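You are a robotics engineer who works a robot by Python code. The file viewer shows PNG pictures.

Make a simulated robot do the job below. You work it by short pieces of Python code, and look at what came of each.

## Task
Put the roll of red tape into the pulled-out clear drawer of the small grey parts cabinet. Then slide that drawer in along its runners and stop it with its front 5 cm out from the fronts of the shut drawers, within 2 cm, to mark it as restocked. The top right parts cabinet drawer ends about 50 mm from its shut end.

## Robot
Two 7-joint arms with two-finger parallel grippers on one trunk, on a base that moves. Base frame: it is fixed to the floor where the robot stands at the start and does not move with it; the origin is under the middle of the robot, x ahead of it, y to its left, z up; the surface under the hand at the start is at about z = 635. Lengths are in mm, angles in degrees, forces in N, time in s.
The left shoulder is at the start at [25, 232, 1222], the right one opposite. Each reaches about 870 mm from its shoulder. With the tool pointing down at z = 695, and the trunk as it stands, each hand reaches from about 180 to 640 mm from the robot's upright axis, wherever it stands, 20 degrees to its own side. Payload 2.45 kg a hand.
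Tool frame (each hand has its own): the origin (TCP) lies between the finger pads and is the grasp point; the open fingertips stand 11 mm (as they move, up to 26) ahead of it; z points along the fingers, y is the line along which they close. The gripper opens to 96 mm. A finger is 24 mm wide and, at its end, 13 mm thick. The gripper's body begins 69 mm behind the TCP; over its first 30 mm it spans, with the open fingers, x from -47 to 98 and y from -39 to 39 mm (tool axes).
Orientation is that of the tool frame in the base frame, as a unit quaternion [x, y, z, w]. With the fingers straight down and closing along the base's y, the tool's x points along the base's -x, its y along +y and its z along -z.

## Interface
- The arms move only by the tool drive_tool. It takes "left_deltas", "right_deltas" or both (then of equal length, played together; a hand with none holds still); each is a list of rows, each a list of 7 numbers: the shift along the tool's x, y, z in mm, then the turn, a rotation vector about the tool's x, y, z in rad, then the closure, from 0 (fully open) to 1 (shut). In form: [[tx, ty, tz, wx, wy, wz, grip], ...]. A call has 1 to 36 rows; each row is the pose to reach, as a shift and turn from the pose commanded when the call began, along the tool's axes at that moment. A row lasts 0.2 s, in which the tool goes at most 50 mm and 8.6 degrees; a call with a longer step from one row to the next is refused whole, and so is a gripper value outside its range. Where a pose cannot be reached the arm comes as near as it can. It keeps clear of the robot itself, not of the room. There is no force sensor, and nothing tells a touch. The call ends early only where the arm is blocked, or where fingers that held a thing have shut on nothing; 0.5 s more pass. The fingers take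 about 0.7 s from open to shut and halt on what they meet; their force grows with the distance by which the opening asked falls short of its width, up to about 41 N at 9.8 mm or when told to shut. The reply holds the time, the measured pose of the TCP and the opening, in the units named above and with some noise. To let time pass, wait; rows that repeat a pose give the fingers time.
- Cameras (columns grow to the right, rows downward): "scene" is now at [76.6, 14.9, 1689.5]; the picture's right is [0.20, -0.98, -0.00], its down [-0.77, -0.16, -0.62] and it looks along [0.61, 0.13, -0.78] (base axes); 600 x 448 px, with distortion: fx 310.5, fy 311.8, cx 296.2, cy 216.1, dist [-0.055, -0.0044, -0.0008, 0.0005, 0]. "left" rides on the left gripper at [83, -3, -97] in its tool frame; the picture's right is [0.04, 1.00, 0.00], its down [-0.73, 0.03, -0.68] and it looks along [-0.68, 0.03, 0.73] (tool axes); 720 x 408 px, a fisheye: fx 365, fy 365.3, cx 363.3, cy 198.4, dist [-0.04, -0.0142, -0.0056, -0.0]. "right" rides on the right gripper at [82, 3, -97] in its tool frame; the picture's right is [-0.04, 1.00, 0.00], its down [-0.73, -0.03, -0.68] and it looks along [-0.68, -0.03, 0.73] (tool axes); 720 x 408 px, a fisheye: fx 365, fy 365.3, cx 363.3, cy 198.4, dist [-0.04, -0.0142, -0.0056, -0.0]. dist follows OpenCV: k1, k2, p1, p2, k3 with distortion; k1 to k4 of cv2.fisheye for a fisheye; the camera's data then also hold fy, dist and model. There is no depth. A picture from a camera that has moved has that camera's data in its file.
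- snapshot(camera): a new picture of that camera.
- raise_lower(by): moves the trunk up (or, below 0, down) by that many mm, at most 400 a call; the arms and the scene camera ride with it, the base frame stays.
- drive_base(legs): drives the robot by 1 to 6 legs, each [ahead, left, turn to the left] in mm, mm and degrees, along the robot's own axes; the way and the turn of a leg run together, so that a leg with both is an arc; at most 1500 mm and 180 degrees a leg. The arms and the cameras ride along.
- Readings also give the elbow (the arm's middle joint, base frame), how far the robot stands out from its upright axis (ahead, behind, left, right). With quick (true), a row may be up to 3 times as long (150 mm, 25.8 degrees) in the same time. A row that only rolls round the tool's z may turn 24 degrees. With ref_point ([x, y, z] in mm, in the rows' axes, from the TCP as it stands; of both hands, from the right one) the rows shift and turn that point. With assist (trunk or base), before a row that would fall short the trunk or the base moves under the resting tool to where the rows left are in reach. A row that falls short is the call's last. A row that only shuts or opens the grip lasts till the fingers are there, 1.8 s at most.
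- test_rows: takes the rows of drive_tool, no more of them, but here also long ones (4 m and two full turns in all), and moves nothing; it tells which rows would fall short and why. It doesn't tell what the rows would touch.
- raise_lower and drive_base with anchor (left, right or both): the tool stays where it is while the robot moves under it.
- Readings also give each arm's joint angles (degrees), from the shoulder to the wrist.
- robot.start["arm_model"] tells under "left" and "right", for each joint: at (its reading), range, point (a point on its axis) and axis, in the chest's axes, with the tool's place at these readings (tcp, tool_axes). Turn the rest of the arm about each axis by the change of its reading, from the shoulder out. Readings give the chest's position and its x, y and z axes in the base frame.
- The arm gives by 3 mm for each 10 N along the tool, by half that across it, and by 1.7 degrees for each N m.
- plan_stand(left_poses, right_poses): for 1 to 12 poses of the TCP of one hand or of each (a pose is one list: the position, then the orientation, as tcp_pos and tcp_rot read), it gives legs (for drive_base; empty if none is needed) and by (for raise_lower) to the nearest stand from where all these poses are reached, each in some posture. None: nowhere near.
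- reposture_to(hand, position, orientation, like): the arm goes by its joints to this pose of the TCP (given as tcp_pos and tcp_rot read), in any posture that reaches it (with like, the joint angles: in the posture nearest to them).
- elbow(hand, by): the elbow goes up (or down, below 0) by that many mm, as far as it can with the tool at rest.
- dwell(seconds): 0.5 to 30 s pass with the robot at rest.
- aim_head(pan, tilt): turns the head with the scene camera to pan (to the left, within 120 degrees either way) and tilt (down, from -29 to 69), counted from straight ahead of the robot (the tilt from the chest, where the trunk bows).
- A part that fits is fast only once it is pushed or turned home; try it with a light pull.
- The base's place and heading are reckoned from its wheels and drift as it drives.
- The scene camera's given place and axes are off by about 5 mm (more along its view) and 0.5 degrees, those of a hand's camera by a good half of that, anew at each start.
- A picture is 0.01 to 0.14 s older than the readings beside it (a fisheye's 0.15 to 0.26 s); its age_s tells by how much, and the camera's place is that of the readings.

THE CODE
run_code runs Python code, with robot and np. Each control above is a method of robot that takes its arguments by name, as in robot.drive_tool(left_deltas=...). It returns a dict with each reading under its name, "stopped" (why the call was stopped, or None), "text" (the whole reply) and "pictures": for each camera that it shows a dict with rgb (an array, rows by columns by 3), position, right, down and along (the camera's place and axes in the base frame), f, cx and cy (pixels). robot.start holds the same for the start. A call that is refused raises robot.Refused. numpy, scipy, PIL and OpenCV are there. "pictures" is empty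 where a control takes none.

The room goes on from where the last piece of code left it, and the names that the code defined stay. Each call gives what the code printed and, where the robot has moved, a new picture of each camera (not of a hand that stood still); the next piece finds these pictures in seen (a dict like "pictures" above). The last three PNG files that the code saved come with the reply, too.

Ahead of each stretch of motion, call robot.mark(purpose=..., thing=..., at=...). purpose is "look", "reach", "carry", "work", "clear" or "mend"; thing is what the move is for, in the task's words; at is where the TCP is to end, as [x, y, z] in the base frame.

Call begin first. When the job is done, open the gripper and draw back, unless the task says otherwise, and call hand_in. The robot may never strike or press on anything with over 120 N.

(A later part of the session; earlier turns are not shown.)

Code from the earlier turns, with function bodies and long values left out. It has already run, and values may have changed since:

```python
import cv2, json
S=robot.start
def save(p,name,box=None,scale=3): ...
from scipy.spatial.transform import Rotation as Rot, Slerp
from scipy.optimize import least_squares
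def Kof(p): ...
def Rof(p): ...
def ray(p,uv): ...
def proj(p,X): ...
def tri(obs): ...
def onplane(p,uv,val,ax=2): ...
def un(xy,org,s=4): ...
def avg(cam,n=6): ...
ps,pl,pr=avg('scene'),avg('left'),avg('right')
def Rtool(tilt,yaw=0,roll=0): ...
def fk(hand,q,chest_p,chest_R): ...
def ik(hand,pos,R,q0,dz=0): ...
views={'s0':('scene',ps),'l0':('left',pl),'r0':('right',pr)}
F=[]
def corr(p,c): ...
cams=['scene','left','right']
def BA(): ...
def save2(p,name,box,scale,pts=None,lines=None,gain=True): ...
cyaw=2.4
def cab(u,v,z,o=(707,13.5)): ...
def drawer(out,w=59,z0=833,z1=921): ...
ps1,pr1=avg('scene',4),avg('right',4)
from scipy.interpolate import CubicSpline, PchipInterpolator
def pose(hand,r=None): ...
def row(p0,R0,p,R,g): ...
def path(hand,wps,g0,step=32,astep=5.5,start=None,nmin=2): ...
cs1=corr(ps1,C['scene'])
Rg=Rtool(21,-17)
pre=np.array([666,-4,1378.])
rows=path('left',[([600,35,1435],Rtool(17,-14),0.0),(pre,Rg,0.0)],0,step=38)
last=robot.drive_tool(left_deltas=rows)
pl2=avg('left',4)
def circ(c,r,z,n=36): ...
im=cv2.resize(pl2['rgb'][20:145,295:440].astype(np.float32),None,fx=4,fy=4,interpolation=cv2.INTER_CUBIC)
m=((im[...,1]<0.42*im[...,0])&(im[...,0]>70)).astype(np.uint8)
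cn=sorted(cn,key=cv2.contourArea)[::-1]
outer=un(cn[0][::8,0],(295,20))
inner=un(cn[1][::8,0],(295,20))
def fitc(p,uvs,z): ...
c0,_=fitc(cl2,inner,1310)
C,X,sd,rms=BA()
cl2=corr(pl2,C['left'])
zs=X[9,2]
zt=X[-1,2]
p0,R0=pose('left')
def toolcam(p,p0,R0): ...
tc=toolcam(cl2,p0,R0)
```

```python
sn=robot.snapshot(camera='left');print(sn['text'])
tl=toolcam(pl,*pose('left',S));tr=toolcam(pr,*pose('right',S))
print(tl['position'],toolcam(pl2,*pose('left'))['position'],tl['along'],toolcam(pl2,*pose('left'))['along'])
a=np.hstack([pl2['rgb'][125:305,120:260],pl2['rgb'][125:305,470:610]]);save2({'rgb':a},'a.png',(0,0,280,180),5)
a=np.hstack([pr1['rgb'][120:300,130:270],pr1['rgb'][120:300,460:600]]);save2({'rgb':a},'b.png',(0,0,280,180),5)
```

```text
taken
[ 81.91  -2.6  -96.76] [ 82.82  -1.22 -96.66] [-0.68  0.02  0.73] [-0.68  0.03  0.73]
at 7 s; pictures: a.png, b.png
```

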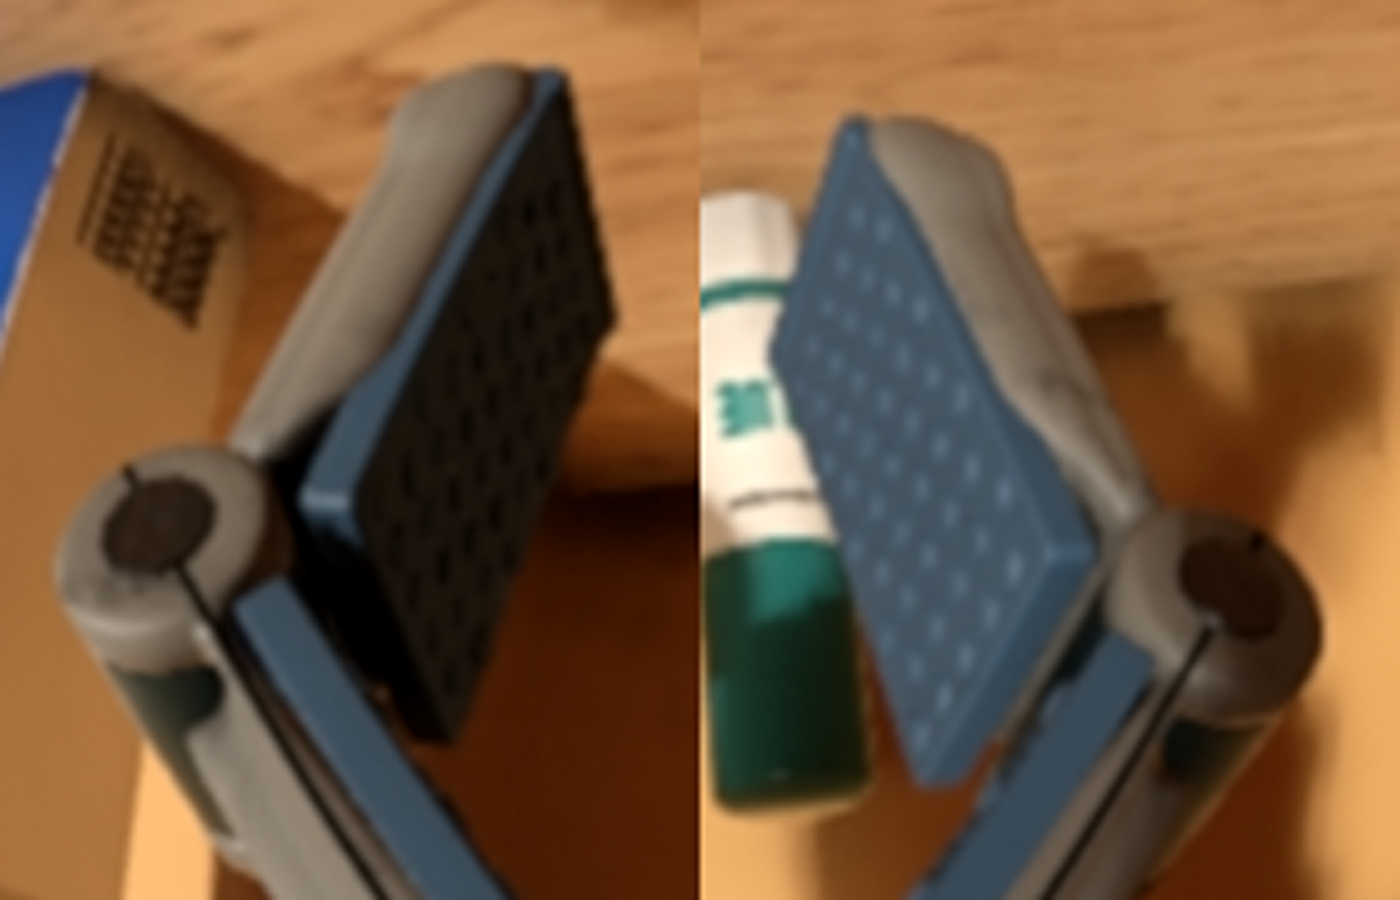

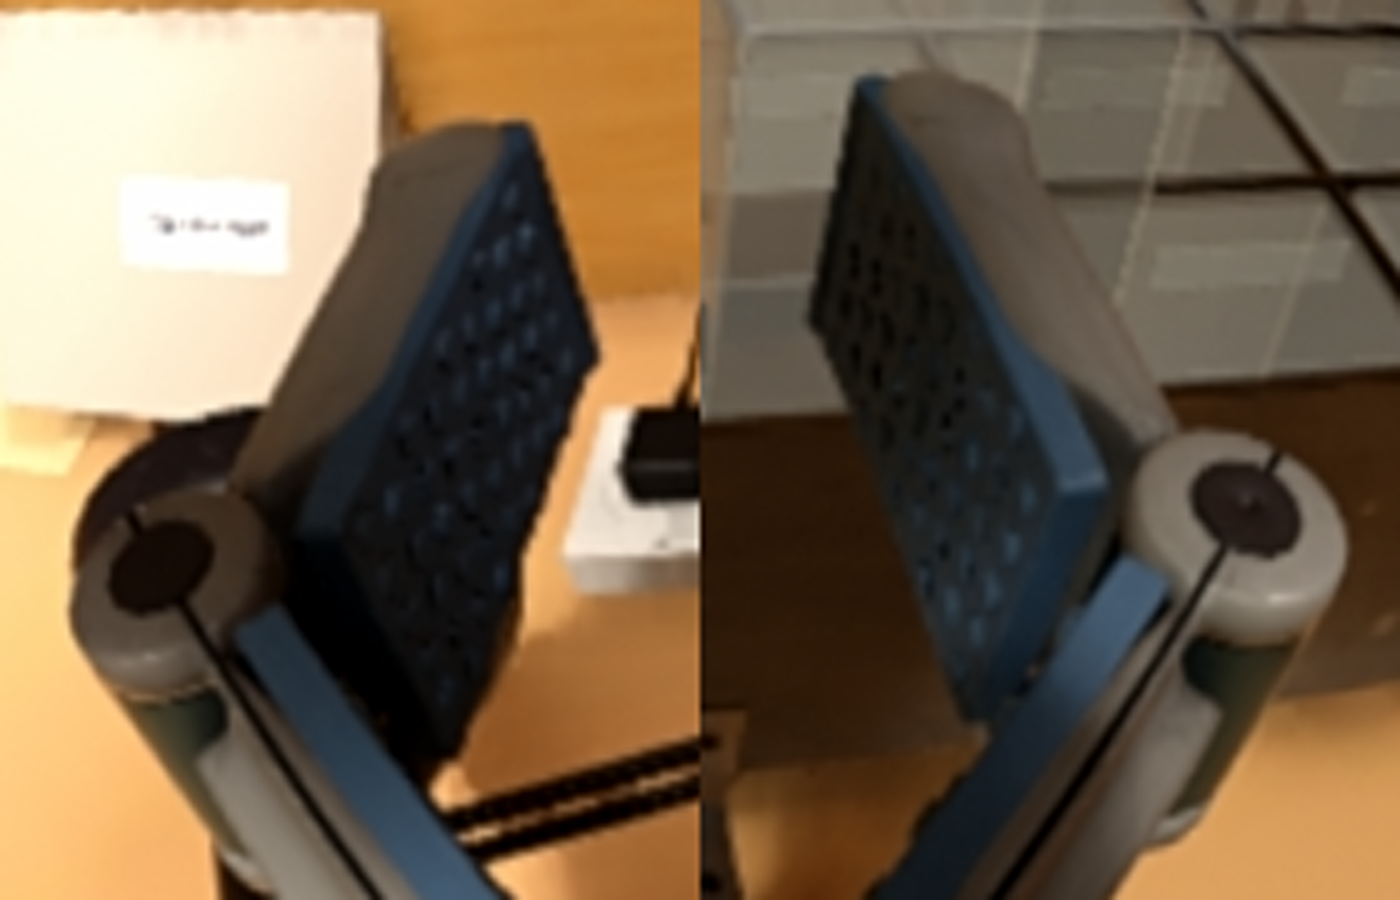

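```python
tl['position']=np.array([82.4,-2.6,-96.8]);print(tr['position']);tr['position']=np.array([82.4,2.8,-96.8])
FL=np.array([un(u,(120,125),5) for u in [(563,72),(615,325),(355,497),(452,742),(160,525)]]+[un(u,(330,125),5) for u in [(843,120),(769,355),(1050,552),(922,785),(1233,590)]])
FR=np.array([un(u,(130,120),5) for u in [(528,123),(600,357),(345,540),(458,765),(161,567)]]+[un(u,(320,120),5) for u in [(858,76),(807,320),(1062,487),(965,720),(1246,508)]])
def fing(g):
    w,zt,zb,kx,ky,kz,h=g
    return np.array([[x,s*y,z] for s in(-1,1) for x,y,z in [(w,h,zt),(-w,h,zt),(w,h,zb),(-w,h,zb),(kx,ky,kz)]])
def BA():
    X0=np.array([tri([(views[v][1],uv) for v,uv in o.items()])[0] for g,o in F])
    def f(x):
        C={c:x[6*i:6*i+6] for i,c in enumerate(cams)};g=x[18:25];X=x[25:].reshape(-1,3);r=[]
        V={v:corr(p,C[c]) for v,(c,p) in views.items()}
        for v in V:
            idx=[i for i,(_,o) in enumerate(F) if v in o]
            if idx: r+=list(((proj(V[v],X[idx])-np.array([F[i][1][v] for i in idx]))/0.5).ravel())
        for gg in ('top','shelf'):
            z=X[[i for i,ff in enumerate(F) if ff[0]==gg],2];r+=list((z-z.mean())/0.3)
        r+=list(((proj(corr(tl,C['left']),fing(g))-FL)/0.7).ravel())+list(((proj(corr(tr,C['right']),fing(g))-FR)/0.7).ravel())
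        r+=[(g[0]-11.7)/.5,(g[1]-10.7)/1,(g[6]-48)/.3]
        r+=list(C['scene']/[3,3,5,.35,.35,.35])+list(C['left']/[2,2,3,.22,.22,.22])+list(C['right']/[2,2,3,.22,.22,.22])
        return np.array(r)
    s=least_squares(f,np.r_[np.zeros(18),[12,11,-35,12,63,-35,48],X0.ravel()],loss='soft_l1',f_scale=2)
    cov=np.linalg.inv(s.jac.T@s.jac);sd=np.sqrt(np.diag(cov));print('fingers',s.x[18:25])
    return {c:s.x[6*i:6*i+6] for i,c in enumerate(cams)},s.x[25:].reshape(-1,3),sd[25:].reshape(-1,3),np.sqrt(np.mean(s.fun**2))
C,X,sd,rms=BA();print(C,rms);print(np.c_[X,sd][[0,1,9,10,11,17,-1]])
cl2=corr(pl2,C['left']);zs=X[9,2];zt=zs+19
print(zt,fitc(cl2,inner,zt),fitc(cl2,outer[outer[:,1]>95],zt),'bottom',fitc(cl2,outer[outer[:,1]<58],zs))
tc=corr(tl,C['left'])
print('knuckles',[onplane(tc,un(u,(0,0),2),12,0) for u in [(302,460),(1152,486),(262,478),(1189,500)]])
def tcp_from_cam(p,t):
    R=Rot.from_matrix(Rof(p))*Rot.from_matrix(Rof(t)).inv();return p['position']-R.apply(t['position']),R
a,b=tcp_from_cam(pl2,tl);print(a,np.degrees((b*Rg.inv()).as_rotvec()))
```

```text
[ 83.7    2.6  -98.37]
fingers [ 11.55   9.52 -32.85  16.67  56.79 -40.21  48.59]
{'scene': array([ 3.28,  0.6 , -4.52,  0.07,  0.53, -0.12]), 'left': array([-1.31, -0.17,  2.11,  0.05,  0.08, -0.3 ]), 'right': array([-0.3 ,  1.96, -2.91, -0.08,  0.07,  0.07])} 0.7794881141773708
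[[ 734.36   29.69  934.88    1.44    0.83    1.43]
 [ 744.85   70.    934.83    1.46    0.9     1.44]
 [ 747.23   53.18 1292.24    2.1     0.45    1.76]
 [ 650.33   49.69 1292.29    1.89    0.74    1.77]
 [ 744.71  199.03 1303.87    1.53    0.83    1.39]
 [ 559.29 -169.36  645.66    2.18    0.94    4.66]
 [ 702.19  -13.33 1308.37    3.42    0.94    3.22]]
1311.2374817594405 (array([699.18, -12.52,  20.57]), np.float64(0.10050583030283354)) (array([698.88, -11.62,  30.93]), np.float64(0.3005518262396804)) bottom (array([698.31, -12.64,  29.5 ]), np.float64(0.1143649336335692))
knuckles [array([ 12.  , -60.95, -36.27]), array([ 12.  ,  60.95, -36.34]), array([ 12.  , -66.59, -40.29]), array([ 12.  ,  67.14, -39.29])]
[ 667.72   -3.22 1381.85] [ 0.03 -0.11 -0.  ]
at 7 s; pictures: none, as the robot has not moved
```

```python
robot.mark(purpose="reach",thing="roll of red tape",at=[694.5,-11,1320.5])
st=tcp_from_cam(pl2,tl)
rows=path('left',[([694.5,-11,1320.5],Rg,0.15)],0,step=18,start=st)
last=robot.drive_tool(left_deltas=rows);print(last['text'])
pl3=avg('left',4);views['l3']=('left',pl3);print(tcp_from_cam(pl3,tl)[0])
cl3=corr(pl3,C['left'])
save2(cl3,'a.png',(180,60,580,320),3,pts=X[[9]],lines=[circ((698.8,-12.3),30.3,1311.2),circ((698.8,-12.3),30.3,1292.2)],gain=False)
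```

```text
time: 8.2
left_tcp_pos: [692.6, -11.6, 1319.2]
left_tcp_rot: [0.147, 0.972, -0.028, 0.181]
left_finger_gap: 80.1
left_joint angles: [111.1, -5.4, -121.8, 36.1, -57.6, 68.6, -160.8]
left_elbow: [343.4, 175.5, 1500.5]
right_tcp_pos: [461.4, -168.6, 1169.9]
right_tcp_rot: [0.0, 1.0, 0.0, 0.0]
right_finger_gap: 95.7
right_joint angles: [77.1, 41.3, -76.0, 107.3, -97.8, 97.9, -115.7]
right_elbow: [291.9, -438.1, 1342.0]
left joints allow a turn about the tool's z of: [10.0, -340.0]
trunk travel left (down, up): [-562.0, 5.0]
robot x, y, heading: [-1.0, -2.8, -0.3]
stands out: [726.0, 276.0, 291.0, 511.0]
chest position: [5.2, -1.8, 1394.4]
chest axes: [[1.0, 0.0, -0.0038], [0.0, 1.0, 0.0015], [0.0038, -0.0015, 1.0]]
head pan, tilt: [11.6, 51.3]
[ 693.48  -12.84 1320.25]
at 8 s; pictures: scene, left, a.png
```

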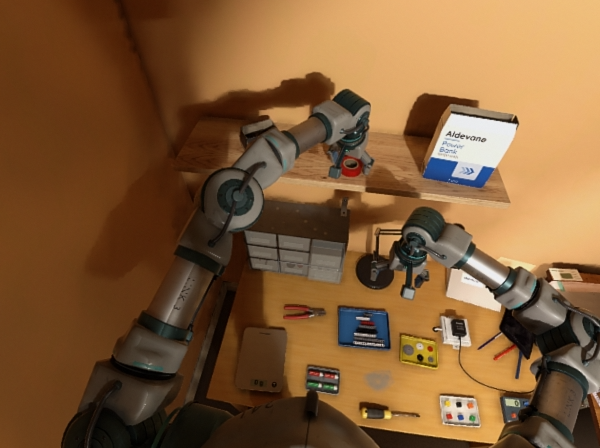

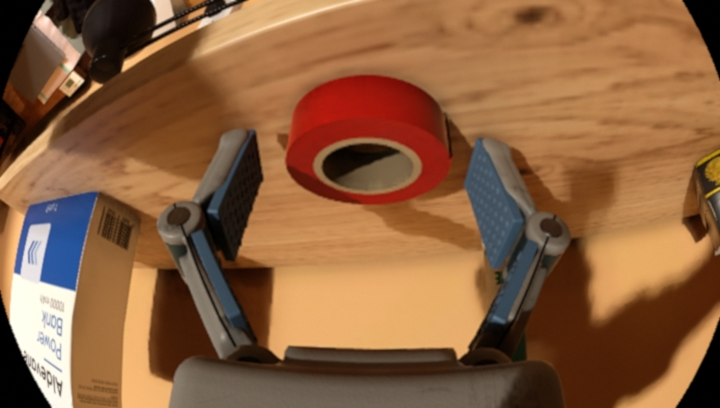

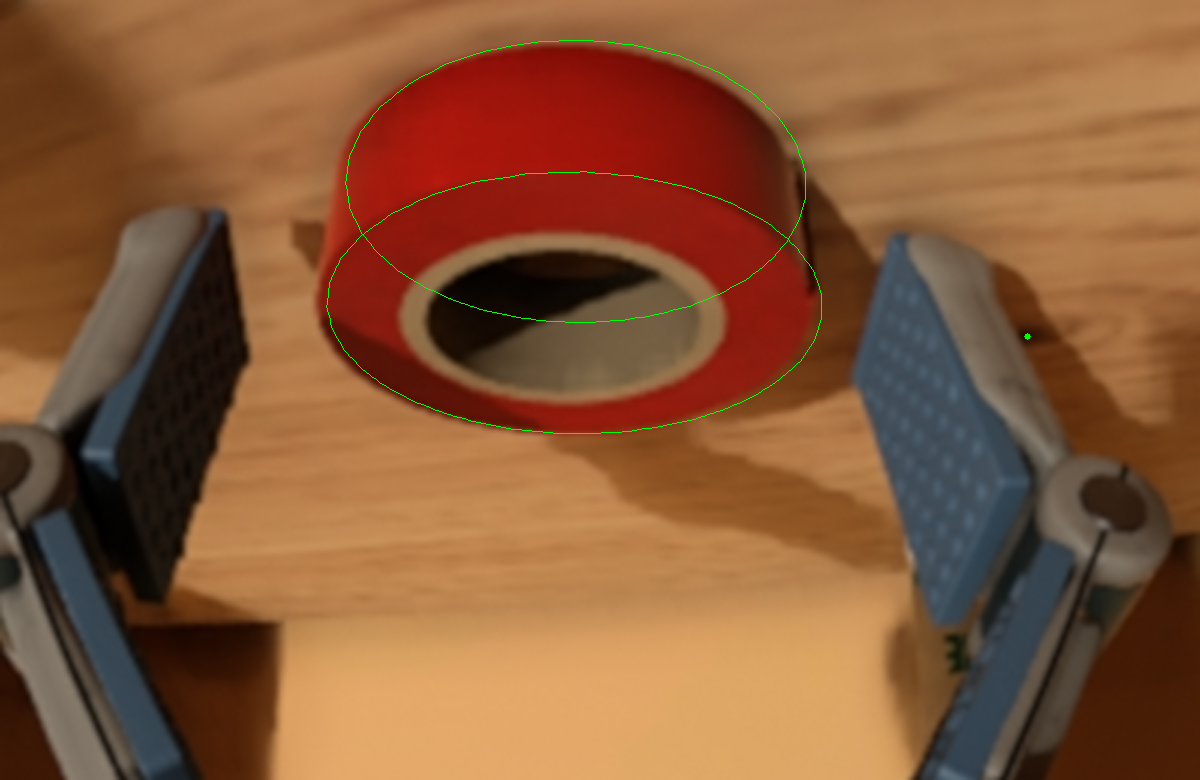

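```python
robot.mark(purpose="reach",thing="roll of red tape",at=[693.5,-12,1320])
last=robot.drive_tool(left_deltas=[[0,0,0,0,0,0,0.48]]);print(last['text'])
pl4=last['pictures']['left'];cl4=corr(pl4,C['left'])
save2(cl4,'a.png',(170,60,570,320),3,gain=False)
```

```text
time: 9.6
left_tcp_pos: [692.5, -11.3, 1319.7]
left_tcp_rot: [0.147, 0.972, -0.028, 0.181]
left_finger_gap: 60.6
left_joint angles: [111.2, -5.3, -121.7, 36.1, -57.6, 68.7, -160.8]
left_elbow: [341.0, 175.0, 1503.8]
right_tcp_pos: [461.6, -168.7, 1169.8]
right_tcp_rot: [0.0, 1.0, 0.0, 0.0]
right_finger_gap: 95.7
right_joint angles: [77.1, 41.3, -76.0, 107.3, -97.8, 97.9, -115.7]
right_elbow: [291.9, -438.1, 1342.0]
left joints allow a turn about the tool's z of: [10.0, -340.0]
trunk travel left (down, up): [-562.0, 5.0]
robot x, y, heading: [-1.0, -2.8, -0.3]
stands out: [724.0, 276.0, 291.0, 511.0]
chest position: [5.4, -1.9, 1394.4]
chest axes: [[1.0, 0.0, -0.004], [0.0, 1.0, 0.0016], [0.004, -0.0016, 1.0]]
head pan, tilt: [11.6, 51.3]
Traceback (most recent call last):
  File "code14", line 4, in <module>
    pl4=last['pictures']['left'];cl4=corr(pl4,C['left'])
        ~~~~~~~~~~~~~~~~^^^^^^^^
KeyError: 'left'
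at 10 s; pictures: scene, left
```

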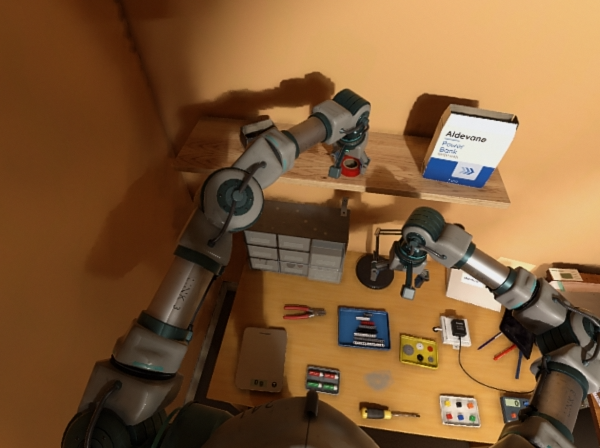

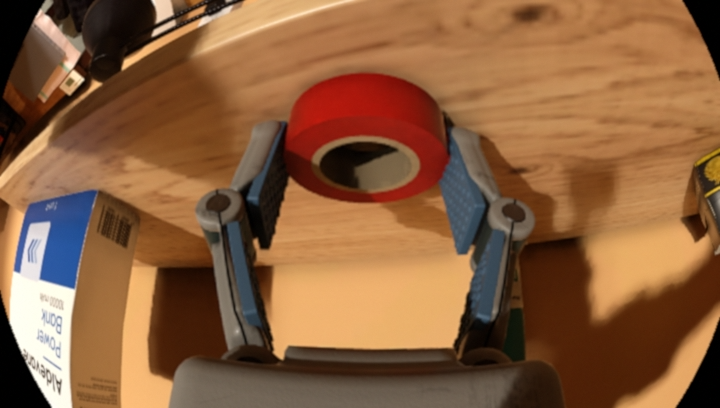

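```python
pl4=seen['left']
Rp=Rtool(21,cyaw)
robot.mark(purpose="carry",thing="roll of red tape",at=[660,10,867])
rows=path('left',[([680,-8,1347],Rg,0.48),([600,8,1352],Rtool(21,-8),0.48),([556,14,1315],Rtool(21,-2),0.48),([552,12,1205],Rp,0.48)],0.48,step=28)
t=robot.test_rows(left_deltas=rows)['text'];print(len(rows),t)
if 'every row' in t:
    last=robot.drive_tool(left_deltas=rows);print(last['text'])
    if last['stopped'] is None and last['left_finger_gap']>55:
        last=robot.raise_lower(by=-172);print(last['text'])
```

```text
13 every row is in reach
time: 13.2
left_tcp_pos: [550.9, 10.7, 1206.3]
left_tcp_rot: [-0.019, 0.983, 0.005, 0.181]
left_finger_gap: 60.6
left_joint angles: [119.6, 7.3, -128.6, 91.7, -81.0, 53.4, -99.3]
left_elbow: [327.3, 251.4, 1549.4]
right_tcp_pos: [461.6, -168.9, 1169.7]
right_tcp_rot: [0.0, 1.0, 0.0, 0.0]
right_finger_gap: 95.7
right_joint angles: [77.1, 41.3, -76.0, 107.2, -97.8, 97.9, -115.8]
right_elbow: [291.9, -438.1, 1342.0]
left joints allow a turn about the tool's z of: [70.0, -280.0]
trunk travel left (down, up): [-562.0, 5.0]
robot x, y, heading: [-1.0, -2.8, -0.3]
stands out: [572.0, 277.0, 321.0, 510.0]
chest position: [4.9, -1.5, 1394.3]
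chest axes: [[1.0, 0.0, -0.0037], [0.0, 1.0, 0.0013], [0.0037, -0.0013, 1.0]]
head pan, tilt: [11.6, 51.3]
time: 15.8
left_tcp_pos: [550.9, 10.3, 1034.7]
left_tcp_rot: [-0.02, 0.983, 0.005, 0.184]
left_finger_gap: 60.6
left_joint angles: [106.7, 15.2, -108.6, 92.6, -97.1, 71.1, -98.1]
left_elbow: [356.7, 295.7, 1306.2]
right_tcp_pos: [460.0, -168.6, 999.2]
right_tcp_rot: [0.0, 1.0, 0.0, 0.001]
right_finger_gap: 95.7
right_joint angles: [75.9, 41.2, -72.8, 108.4, -99.0, 100.0, -115.3]
right_elbow: [294.5, -437.1, 1158.0]
trunk travel left (down, up): [-390.0, 177.0]
robot x, y, heading: [-0.9, -2.8, -0.3]
stands out: [572.0, 277.0, 363.0, 511.0]
chest position: [9.3, -2.5, 1222.1]
chest axes: [[0.9997, 0.0, -0.0263], [0.0, 1.0, 0.0011], [0.0263, -0.0011, 0.9997]]
head pan, tilt: [11.6, 51.3]
at 16 s; pictures: scene, right, left
```

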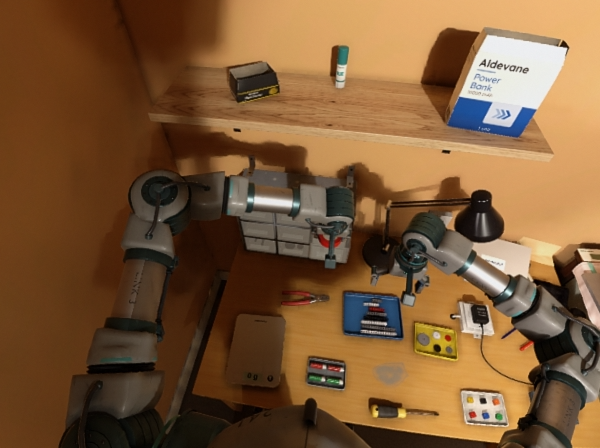

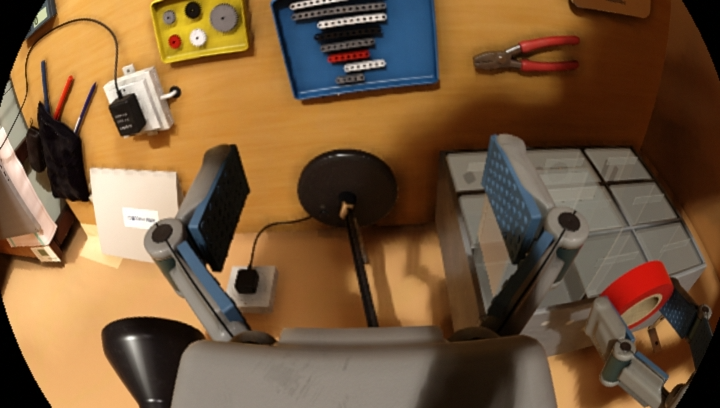

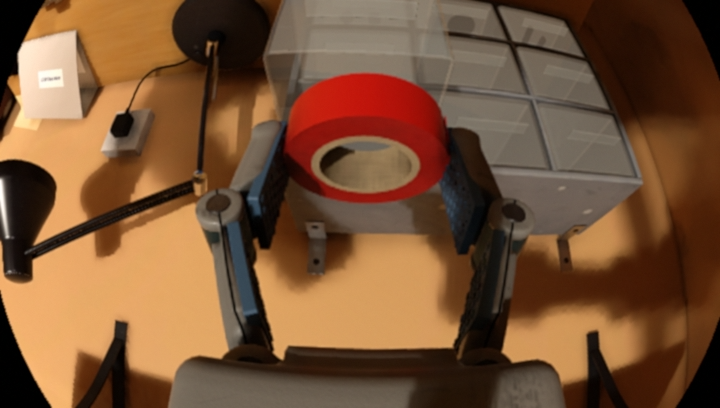

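```python
pl5=avg('left',6);views['l5']=('left',pl5);cl5=corr(pl5,C['left'])
print(tcp_from_cam(pl5,tl)[0])
save2(cl5,'a.png',(245,0,475,140),6)
save2(cl5,'b.png',(280,150,660,290),4,pts=X[[4,5,6,8,23,24]])
save2(corr(pr1,C['right']),'c.png',(440,85,580,215),8)
```

```text
[ 551.15    9.7  1034.98]
at 16 s; pictures: a.png, b.png, c.png
```

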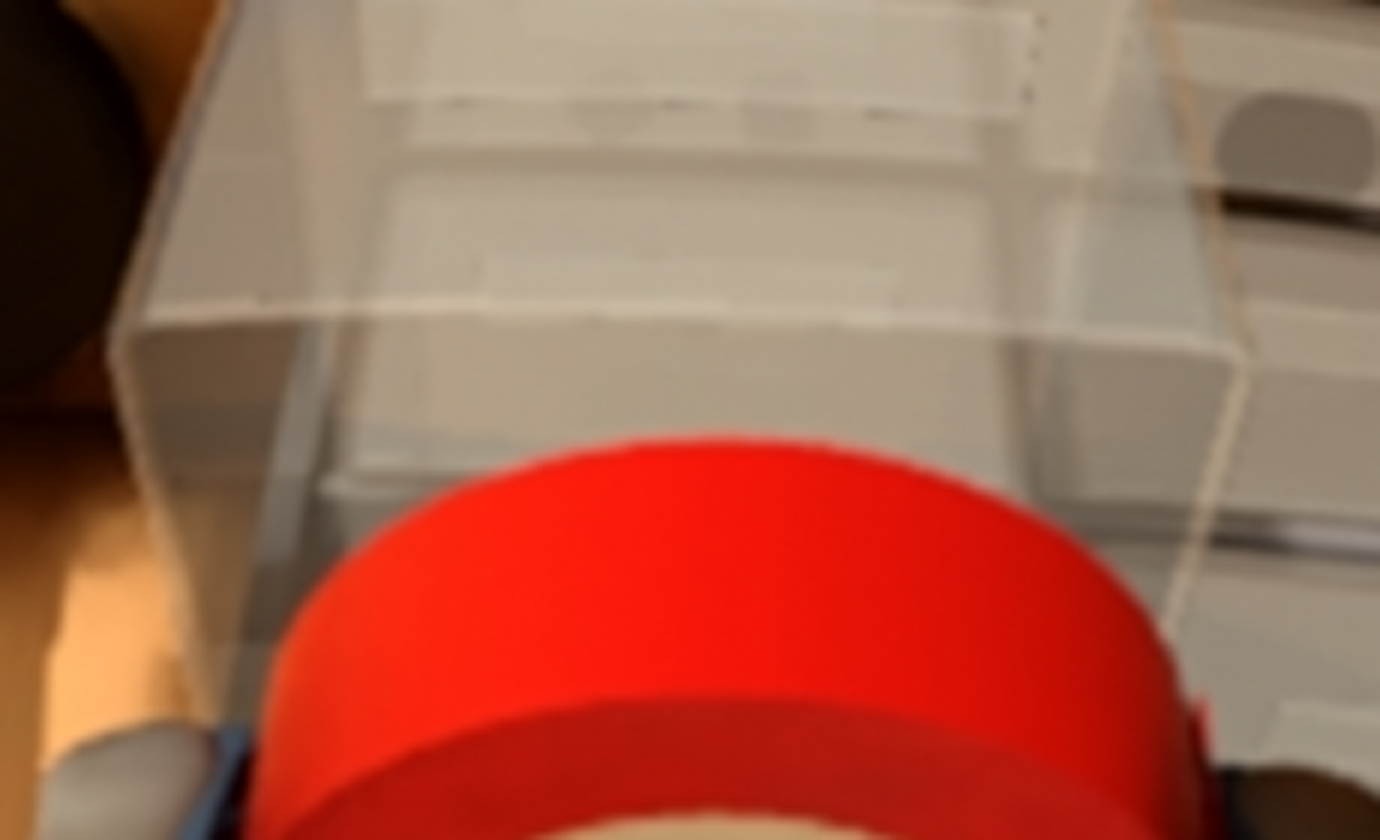

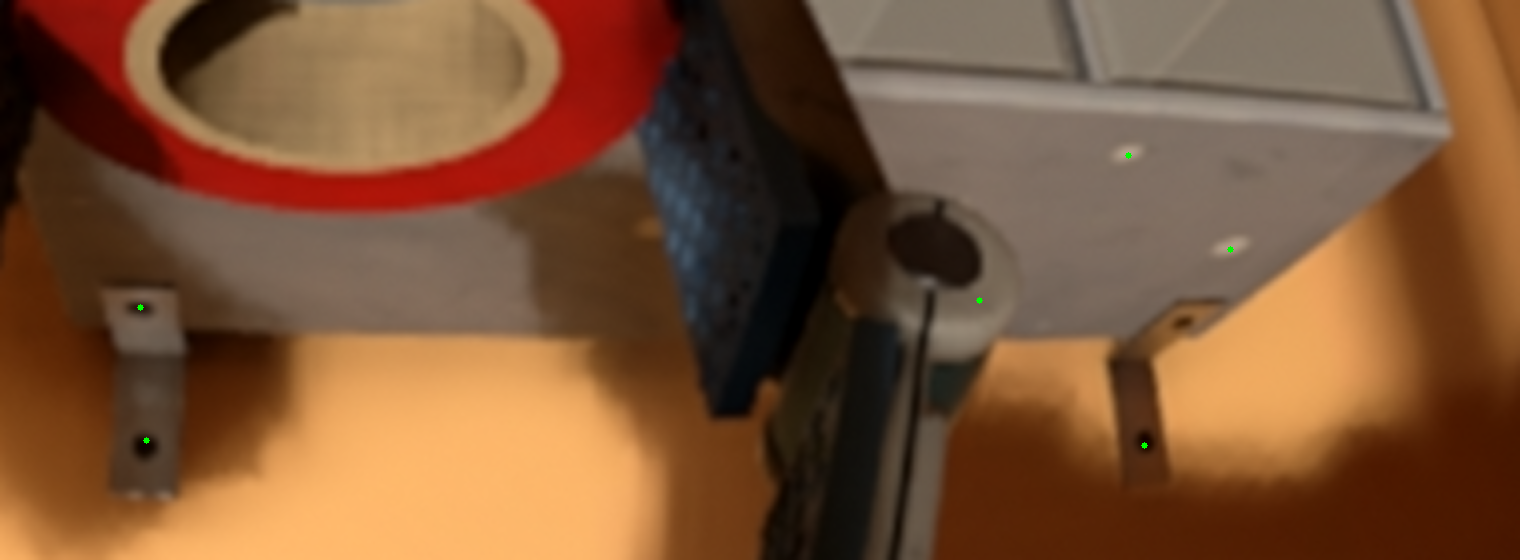

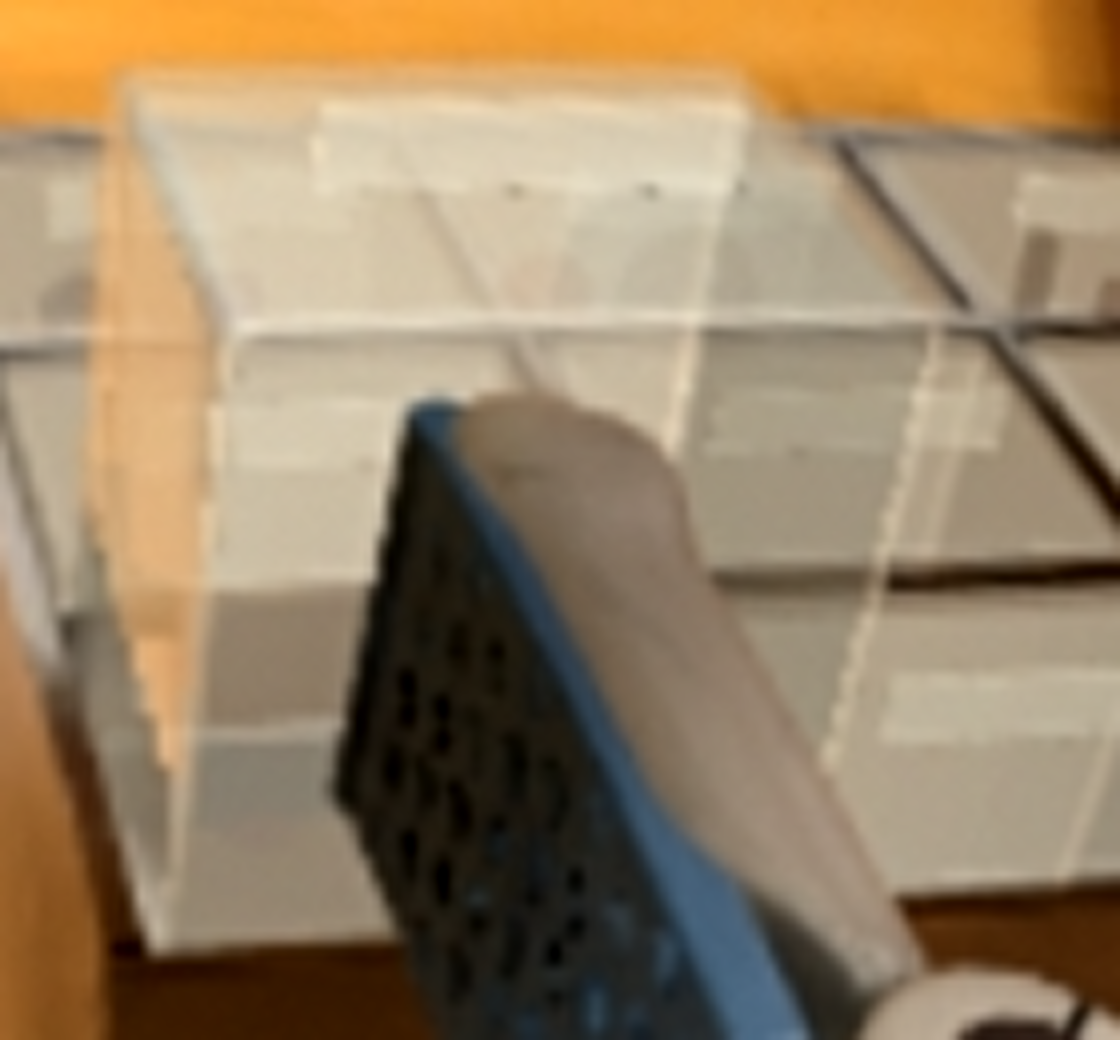

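```python
for i,uv in zip([5,6,8,23,24],[(1127,154),(1231,247),(1146,443),(140,308),(146,446)]): F[i][1]['l5']=un(uv,(280,150),4)
n0=len(F)
F.append((None,{'l5':un((122,328),(245,0),6),'r1':un((228,325),(440,85),8),'s0':un((716,697),(290,190),12),'l0':un((132,315),(225,35),10)}))
F.append((None,{'l5':un((1242,352),(245,0),6),'r1':un((936,318),(440,85),8),'s0':un((250,637),(290,190),12),'l0':un((686,270),(225,35),10),'r0':un((862,495),(450,130),5)}))
F.append((None,{'r1':un((120,70),(440,85),8),'s0':un((682,876),(290,190),12),'l0':un((248,162),(225,35),10)}))
F.append((None,{'r1':un((742,72),(440,85),8),'s0':un((232,820),(290,190),12),'l0':un((755,125),(225,35),10)}))
F.append((None,{'l5':un((368,104),(245,0),6),'r1':un((315,192),(440,85),8)}))
C,X,sd,rms=BA();print(C,rms);print(np.c_[X,sd][[0,9]+list(range(n0,len(F)))])
V={v:corr(p,C[c]) for v,(c,p) in views.items()}
zt=X[0,2];zr=X[n0:n0+2,2].mean()
print('side rims',[onplane(V['l5'],un(u,(245,0),6),zr) for u in [(122,328),(205,700),(1242,352),(1172,635)]])
print('side rims r1',[onplane(V['r1'],un(u,(440,85),8),zr) for u in [(228,325),(172,880),(936,318),(828,765)]])
print('cab edge',[onplane(V['s0'],un(uv,(290,190),12),zt) for uv in [(10,207),(400,255),(730,292)]],[onplane(V['r0'],un(uv,(450,130),5),zt) for uv in [(440,922),(700,870),(1040,775)]],[onplane(V['l0'],un(uv,(225,35),10),zt) for uv in [(260,828),(980,797)]],[onplane(V['l5'],un(uv,(280,150),4),zt) for uv in [(870,93),(1450,135)]])
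tc=corr(tl,C['left'])
print('knuckles',[onplane(tc,u,x,0) for x in (12,16) for u in [(195.5,212),(534,220)]])
```

```text
fingers [ 11.55   9.4  -32.89  16.53  56.87 -40.1   48.55]
{'scene': array([ 3.41,  0.9 , -4.33,  0.1 ,  0.54, -0.12]), 'left': array([-1.16, -0.22,  2.15,  0.01,  0.01, -0.26]), 'right': array([-0.25,  1.86, -2.84, -0.15,  0.05,  0.07])} 0.8145796620773305
[[ 734.33   29.39  935.28    1.23    0.72    0.91]
 [ 746.71   52.9  1292.86    1.95    0.41    1.57]
 [ 593.78  -51.62  921.91    1.33    0.41    1.44]
 [ 586.65   65.03  923.13    1.14    0.54    1.18]
 [ 592.03  -50.45  838.12    1.73    0.79    2.72]
 [ 587.08   65.95  837.75    1.52    0.9     2.18]
 [ 589.13  -29.74  886.86    1.44    0.37    1.78]]
side rims [array([593.86, -51.51, 922.52]), array([657.58, -48.77, 922.52]), array([586.72,  65.17, 922.52]), array([633.27,  68.95, 922.52])]
side rims r1 [array([591.28, -52.64, 922.52]), array([698.47, -47.21, 922.52]), array([586.39,  64.92, 922.52]), array([676.4 ,  70.3 , 922.52])]
cab edge [array([701.74, 149.9 , 935.28]), array([706.43,  45.66, 935.28]), array([711.58, -41.11, 935.28])] [array([705.13,   8.48, 935.28]), array([702.47,  79.11, 935.28]), array([696.18, 201.45, 935.28])] [array([708.59, -32.32, 935.28]), array([700.69, 123.55, 935.28])] [array([699.21, 139.59, 935.28]), array([689.45, 335.93, 935.28])]
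knuckles [array([ 12.  , -48.63, -28.35]), array([ 12.  ,  48.99, -27.28]), array([ 16.  , -46.03, -32.21]), array([ 16.  ,  45.94, -31.21])]
at 16 s; pictures: none, as the robot has not moved
```

```python
cyaw=3.1
def cab(u,v,z,o=(707,13.0)):
    c,s=np.cos(np.radians(cyaw)),np.sin(np.radians(cyaw));return np.array([o[0]+c*u-s*v,o[1]+s*u+c*v,z])
def drawer(out,w=58.5,z0=838,z1=922.5):
    return [[cab(0,w,z),cab(-out,w,z),cab(-out,-w,z),cab(0,-w,z),cab(0,w,z)] for z in (z0,z1)]+[[cab(-out,v,z0),cab(-out,v,z1)] for v in (w,-w)]
Rp=Rtool(21,cyaw)
robot.mark(purpose="carry",thing="roll of red tape",at=cab(-49,0,867).tolist())
rows=path('left',[(cab(-80,0,998),Rp,0.48),(cab(-52,0,968),Rp,0.48),(cab(-49,0,922),Rp,0.48)],0.48,step=20)
t=robot.test_rows(left_deltas=rows+[row(*pose('left'),cab(-49,0,865),Rp,.48)])['text'];print(len(rows),t)
if 'every row' in t:
    last=robot.drive_tool(left_deltas=rows);print(last['text'],cab(-49,0,922))
    pl6=avg('left',3);cl6=corr(pl6,C['left']);print(tcp_from_cam(pl6,tl)[0])
    save2(cl6,'a.png',(0,0,720,408),2,lines=drawer(117),gain=False)
    pr6=avg('right',3);save2(corr(pr6,C['right']),'b.png',(440,130,720,408),4,lines=drawer(117))
```

```text
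11 every row is in reach
time: 18.5
left_tcp_pos: [658.5, 10.9, 920.1]
left_tcp_rot: [-0.03, 0.983, 0.004, 0.18]
left_finger_gap: 60.6
left_joint angles: [90.7, 4.0, -110.8, 57.5, -98.4, 61.1, -116.9]
left_elbow: [367.1, 226.3, 1207.6]
right_tcp_pos: [461.7, -168.4, 997.7]
right_tcp_rot: [0.0, 1.0, 0.0, 0.0]
right_finger_gap: 95.7
right_joint angles: [75.9, 41.1, -72.8, 108.3, -99.0, 100.1, -115.4]
right_elbow: [297.2, -437.8, 1158.9]
left joints allow a turn about the tool's z of: [50.0, -290.0]
trunk travel left (down, up): [-390.0, 177.0]
robot x, y, heading: [-1.0, -2.8, -0.3]
stands out: [680.0, 276.0, 306.0, 511.0]
chest position: [11.0, -1.9, 1221.8]
chest axes: [[0.9996, 0.0, -0.0272], [0.0, 1.0, 0.0015], [0.0272, -0.0015, 0.9996]]
head pan, tilt: [11.6, 51.3] [658.07  10.35 922.  ]
[657.57   8.94 919.1 ]
at 18 s; pictures: scene, left, a.png, b.png
```

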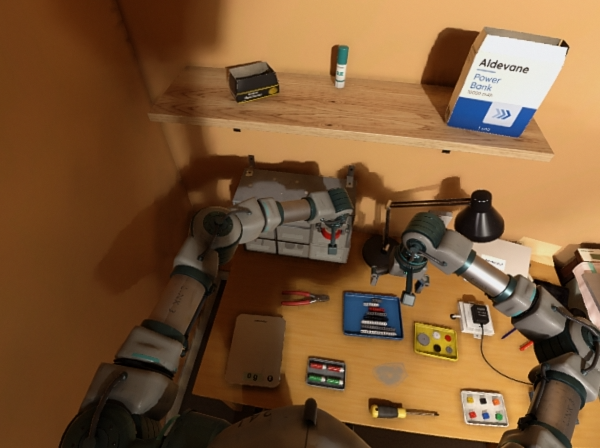

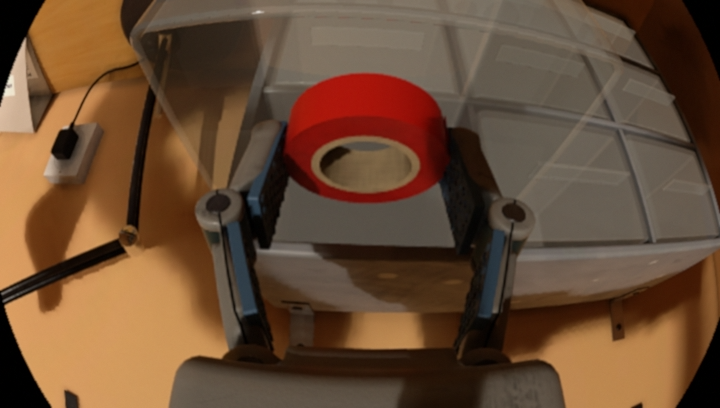

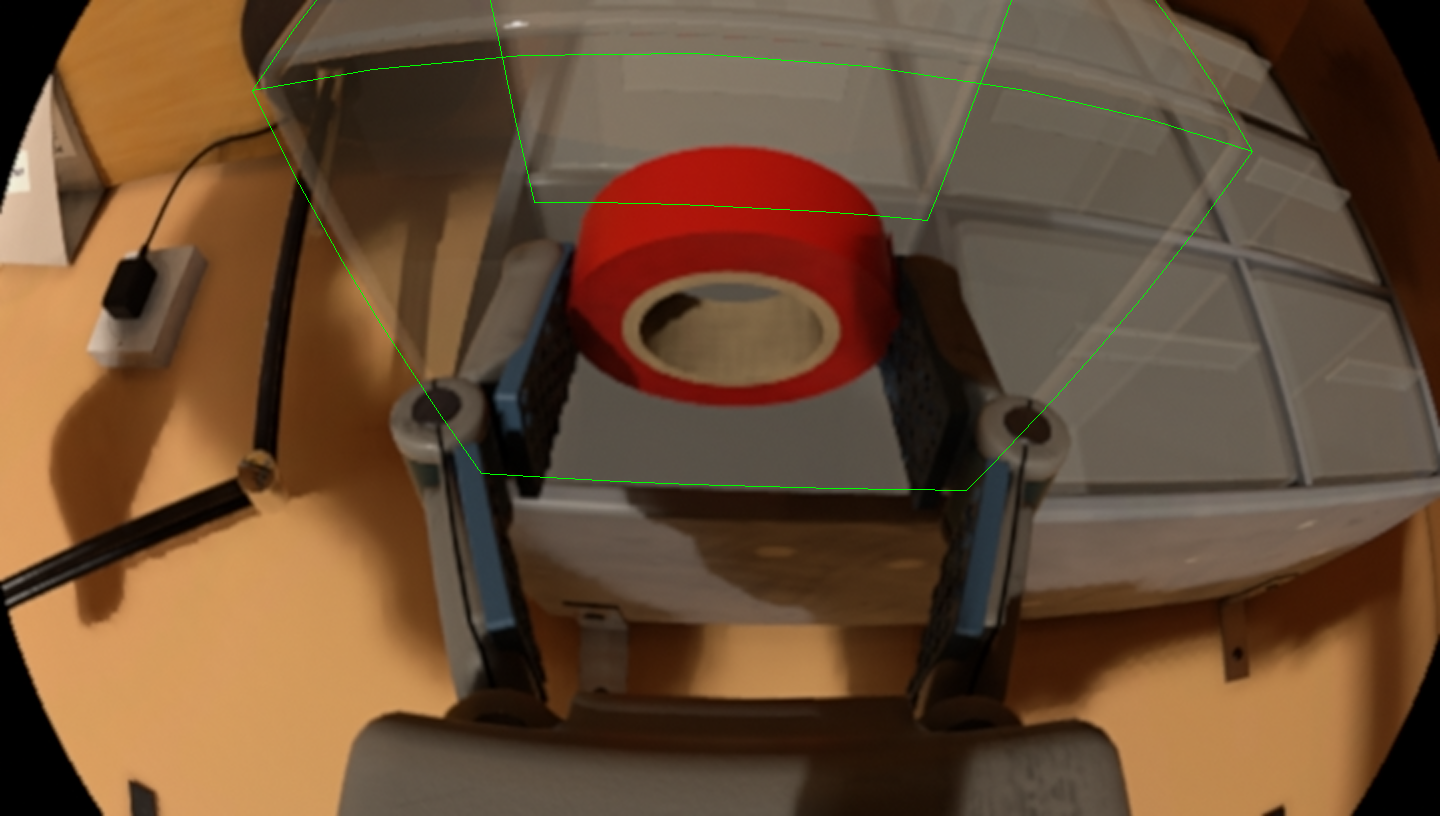

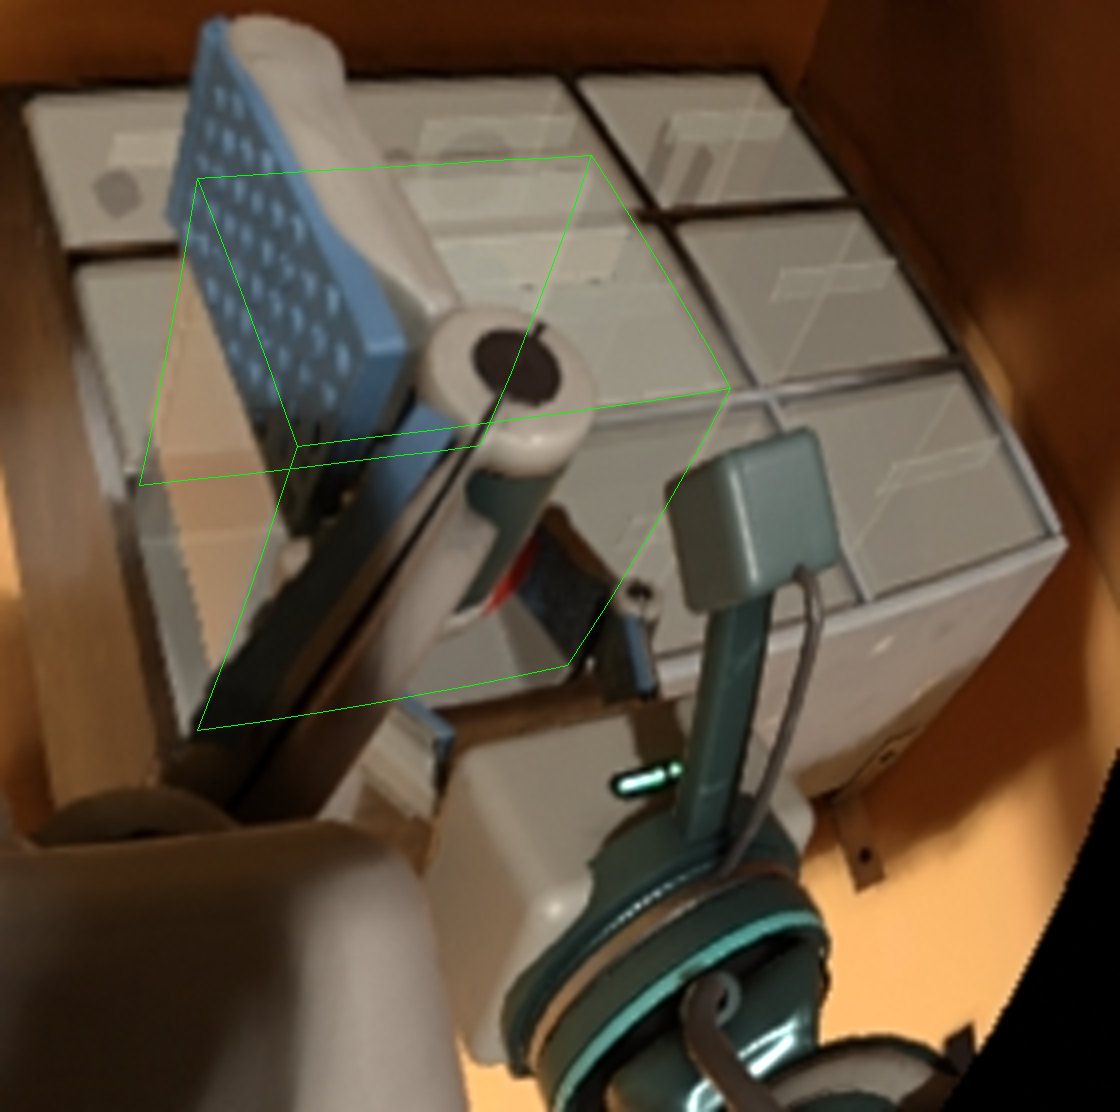

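```python
p6,R6=tcp_from_cam(pl6,tl)
Q=np.array([R6.inv().apply(onplane(cl6,un(u,(0,0),2),920.5)-p6) for u in [(268,80),(425,375),(1240,125),(1040,390)]]);print(Q)
dy=float(np.clip((Q[1,1]+Q[3,1])/2,-3,3))
p0,R0=pose('left')
tgt=p0+R0.apply([0,dy,0]);tgt[2]=866.3
robot.mark(purpose="carry",thing="roll of red tape",at=tgt.tolist())
rows=[row(p0,R0,p0+(tgt-p0)*s,R0,.48) for s in (.22,.52,.78,.93,1)]
last=robot.drive_tool(left_deltas=rows);print(last['text'])
pl7=avg('left',3);cl7=corr(pl7,C['left']);print(tcp_from_cam(pl7,tl)[0])
save2(cl7,'a.png',(0,0,720,408),2,lines=drawer(117))
pr7=avg('right',3);save2(corr(pr7,C['right']),'b.png',(440,130,720,408),4)
```

```text
[[ 62.7  -55.3  -24.89]
 [ -3.81 -56.54   0.06]
 [ 63.87  58.12 -25.58]
 [ -1.34  57.63  -1.12]]
time: 19.7
left_tcp_pos: [659.3, 12.1, 870.3]
left_tcp_rot: [-0.029, 0.983, 0.003, 0.181]
left_finger_gap: 60.6
left_joint angles: [85.5, 1.9, -112.2, 52.1, -100.3, 57.2, -117.8]
left_elbow: [367.3, 215.8, 1175.5]
right_tcp_pos: [460.9, -168.6, 999.7]
right_tcp_rot: [0.0, 1.0, 0.0, 0.001]
right_finger_gap: 95.7
right_joint angles: [75.9, 41.1, -72.8, 108.2, -99.1, 100.0, -115.4]
right_elbow: [297.2, -437.8, 1158.9]
left joints allow a turn about the tool's z of: [50.0, -300.0]
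trunk travel left (down, up): [-390.0, 177.0]
robot x, y, heading: [-0.9, -2.8, -0.3]
stands out: [681.0, 277.0, 297.0, 511.0]
chest position: [8.6, -1.3, 1221.6]
chest axes: [[0.9997, 0.0001, -0.0259], [0.0, 1.0, 0.0013], [0.0259, -0.0013, 0.9997]]
head pan, tilt: [11.6, 51.3]
[658.97  10.44 870.66]
at 20 s; pictures: scene, left, a.png, b.png
```

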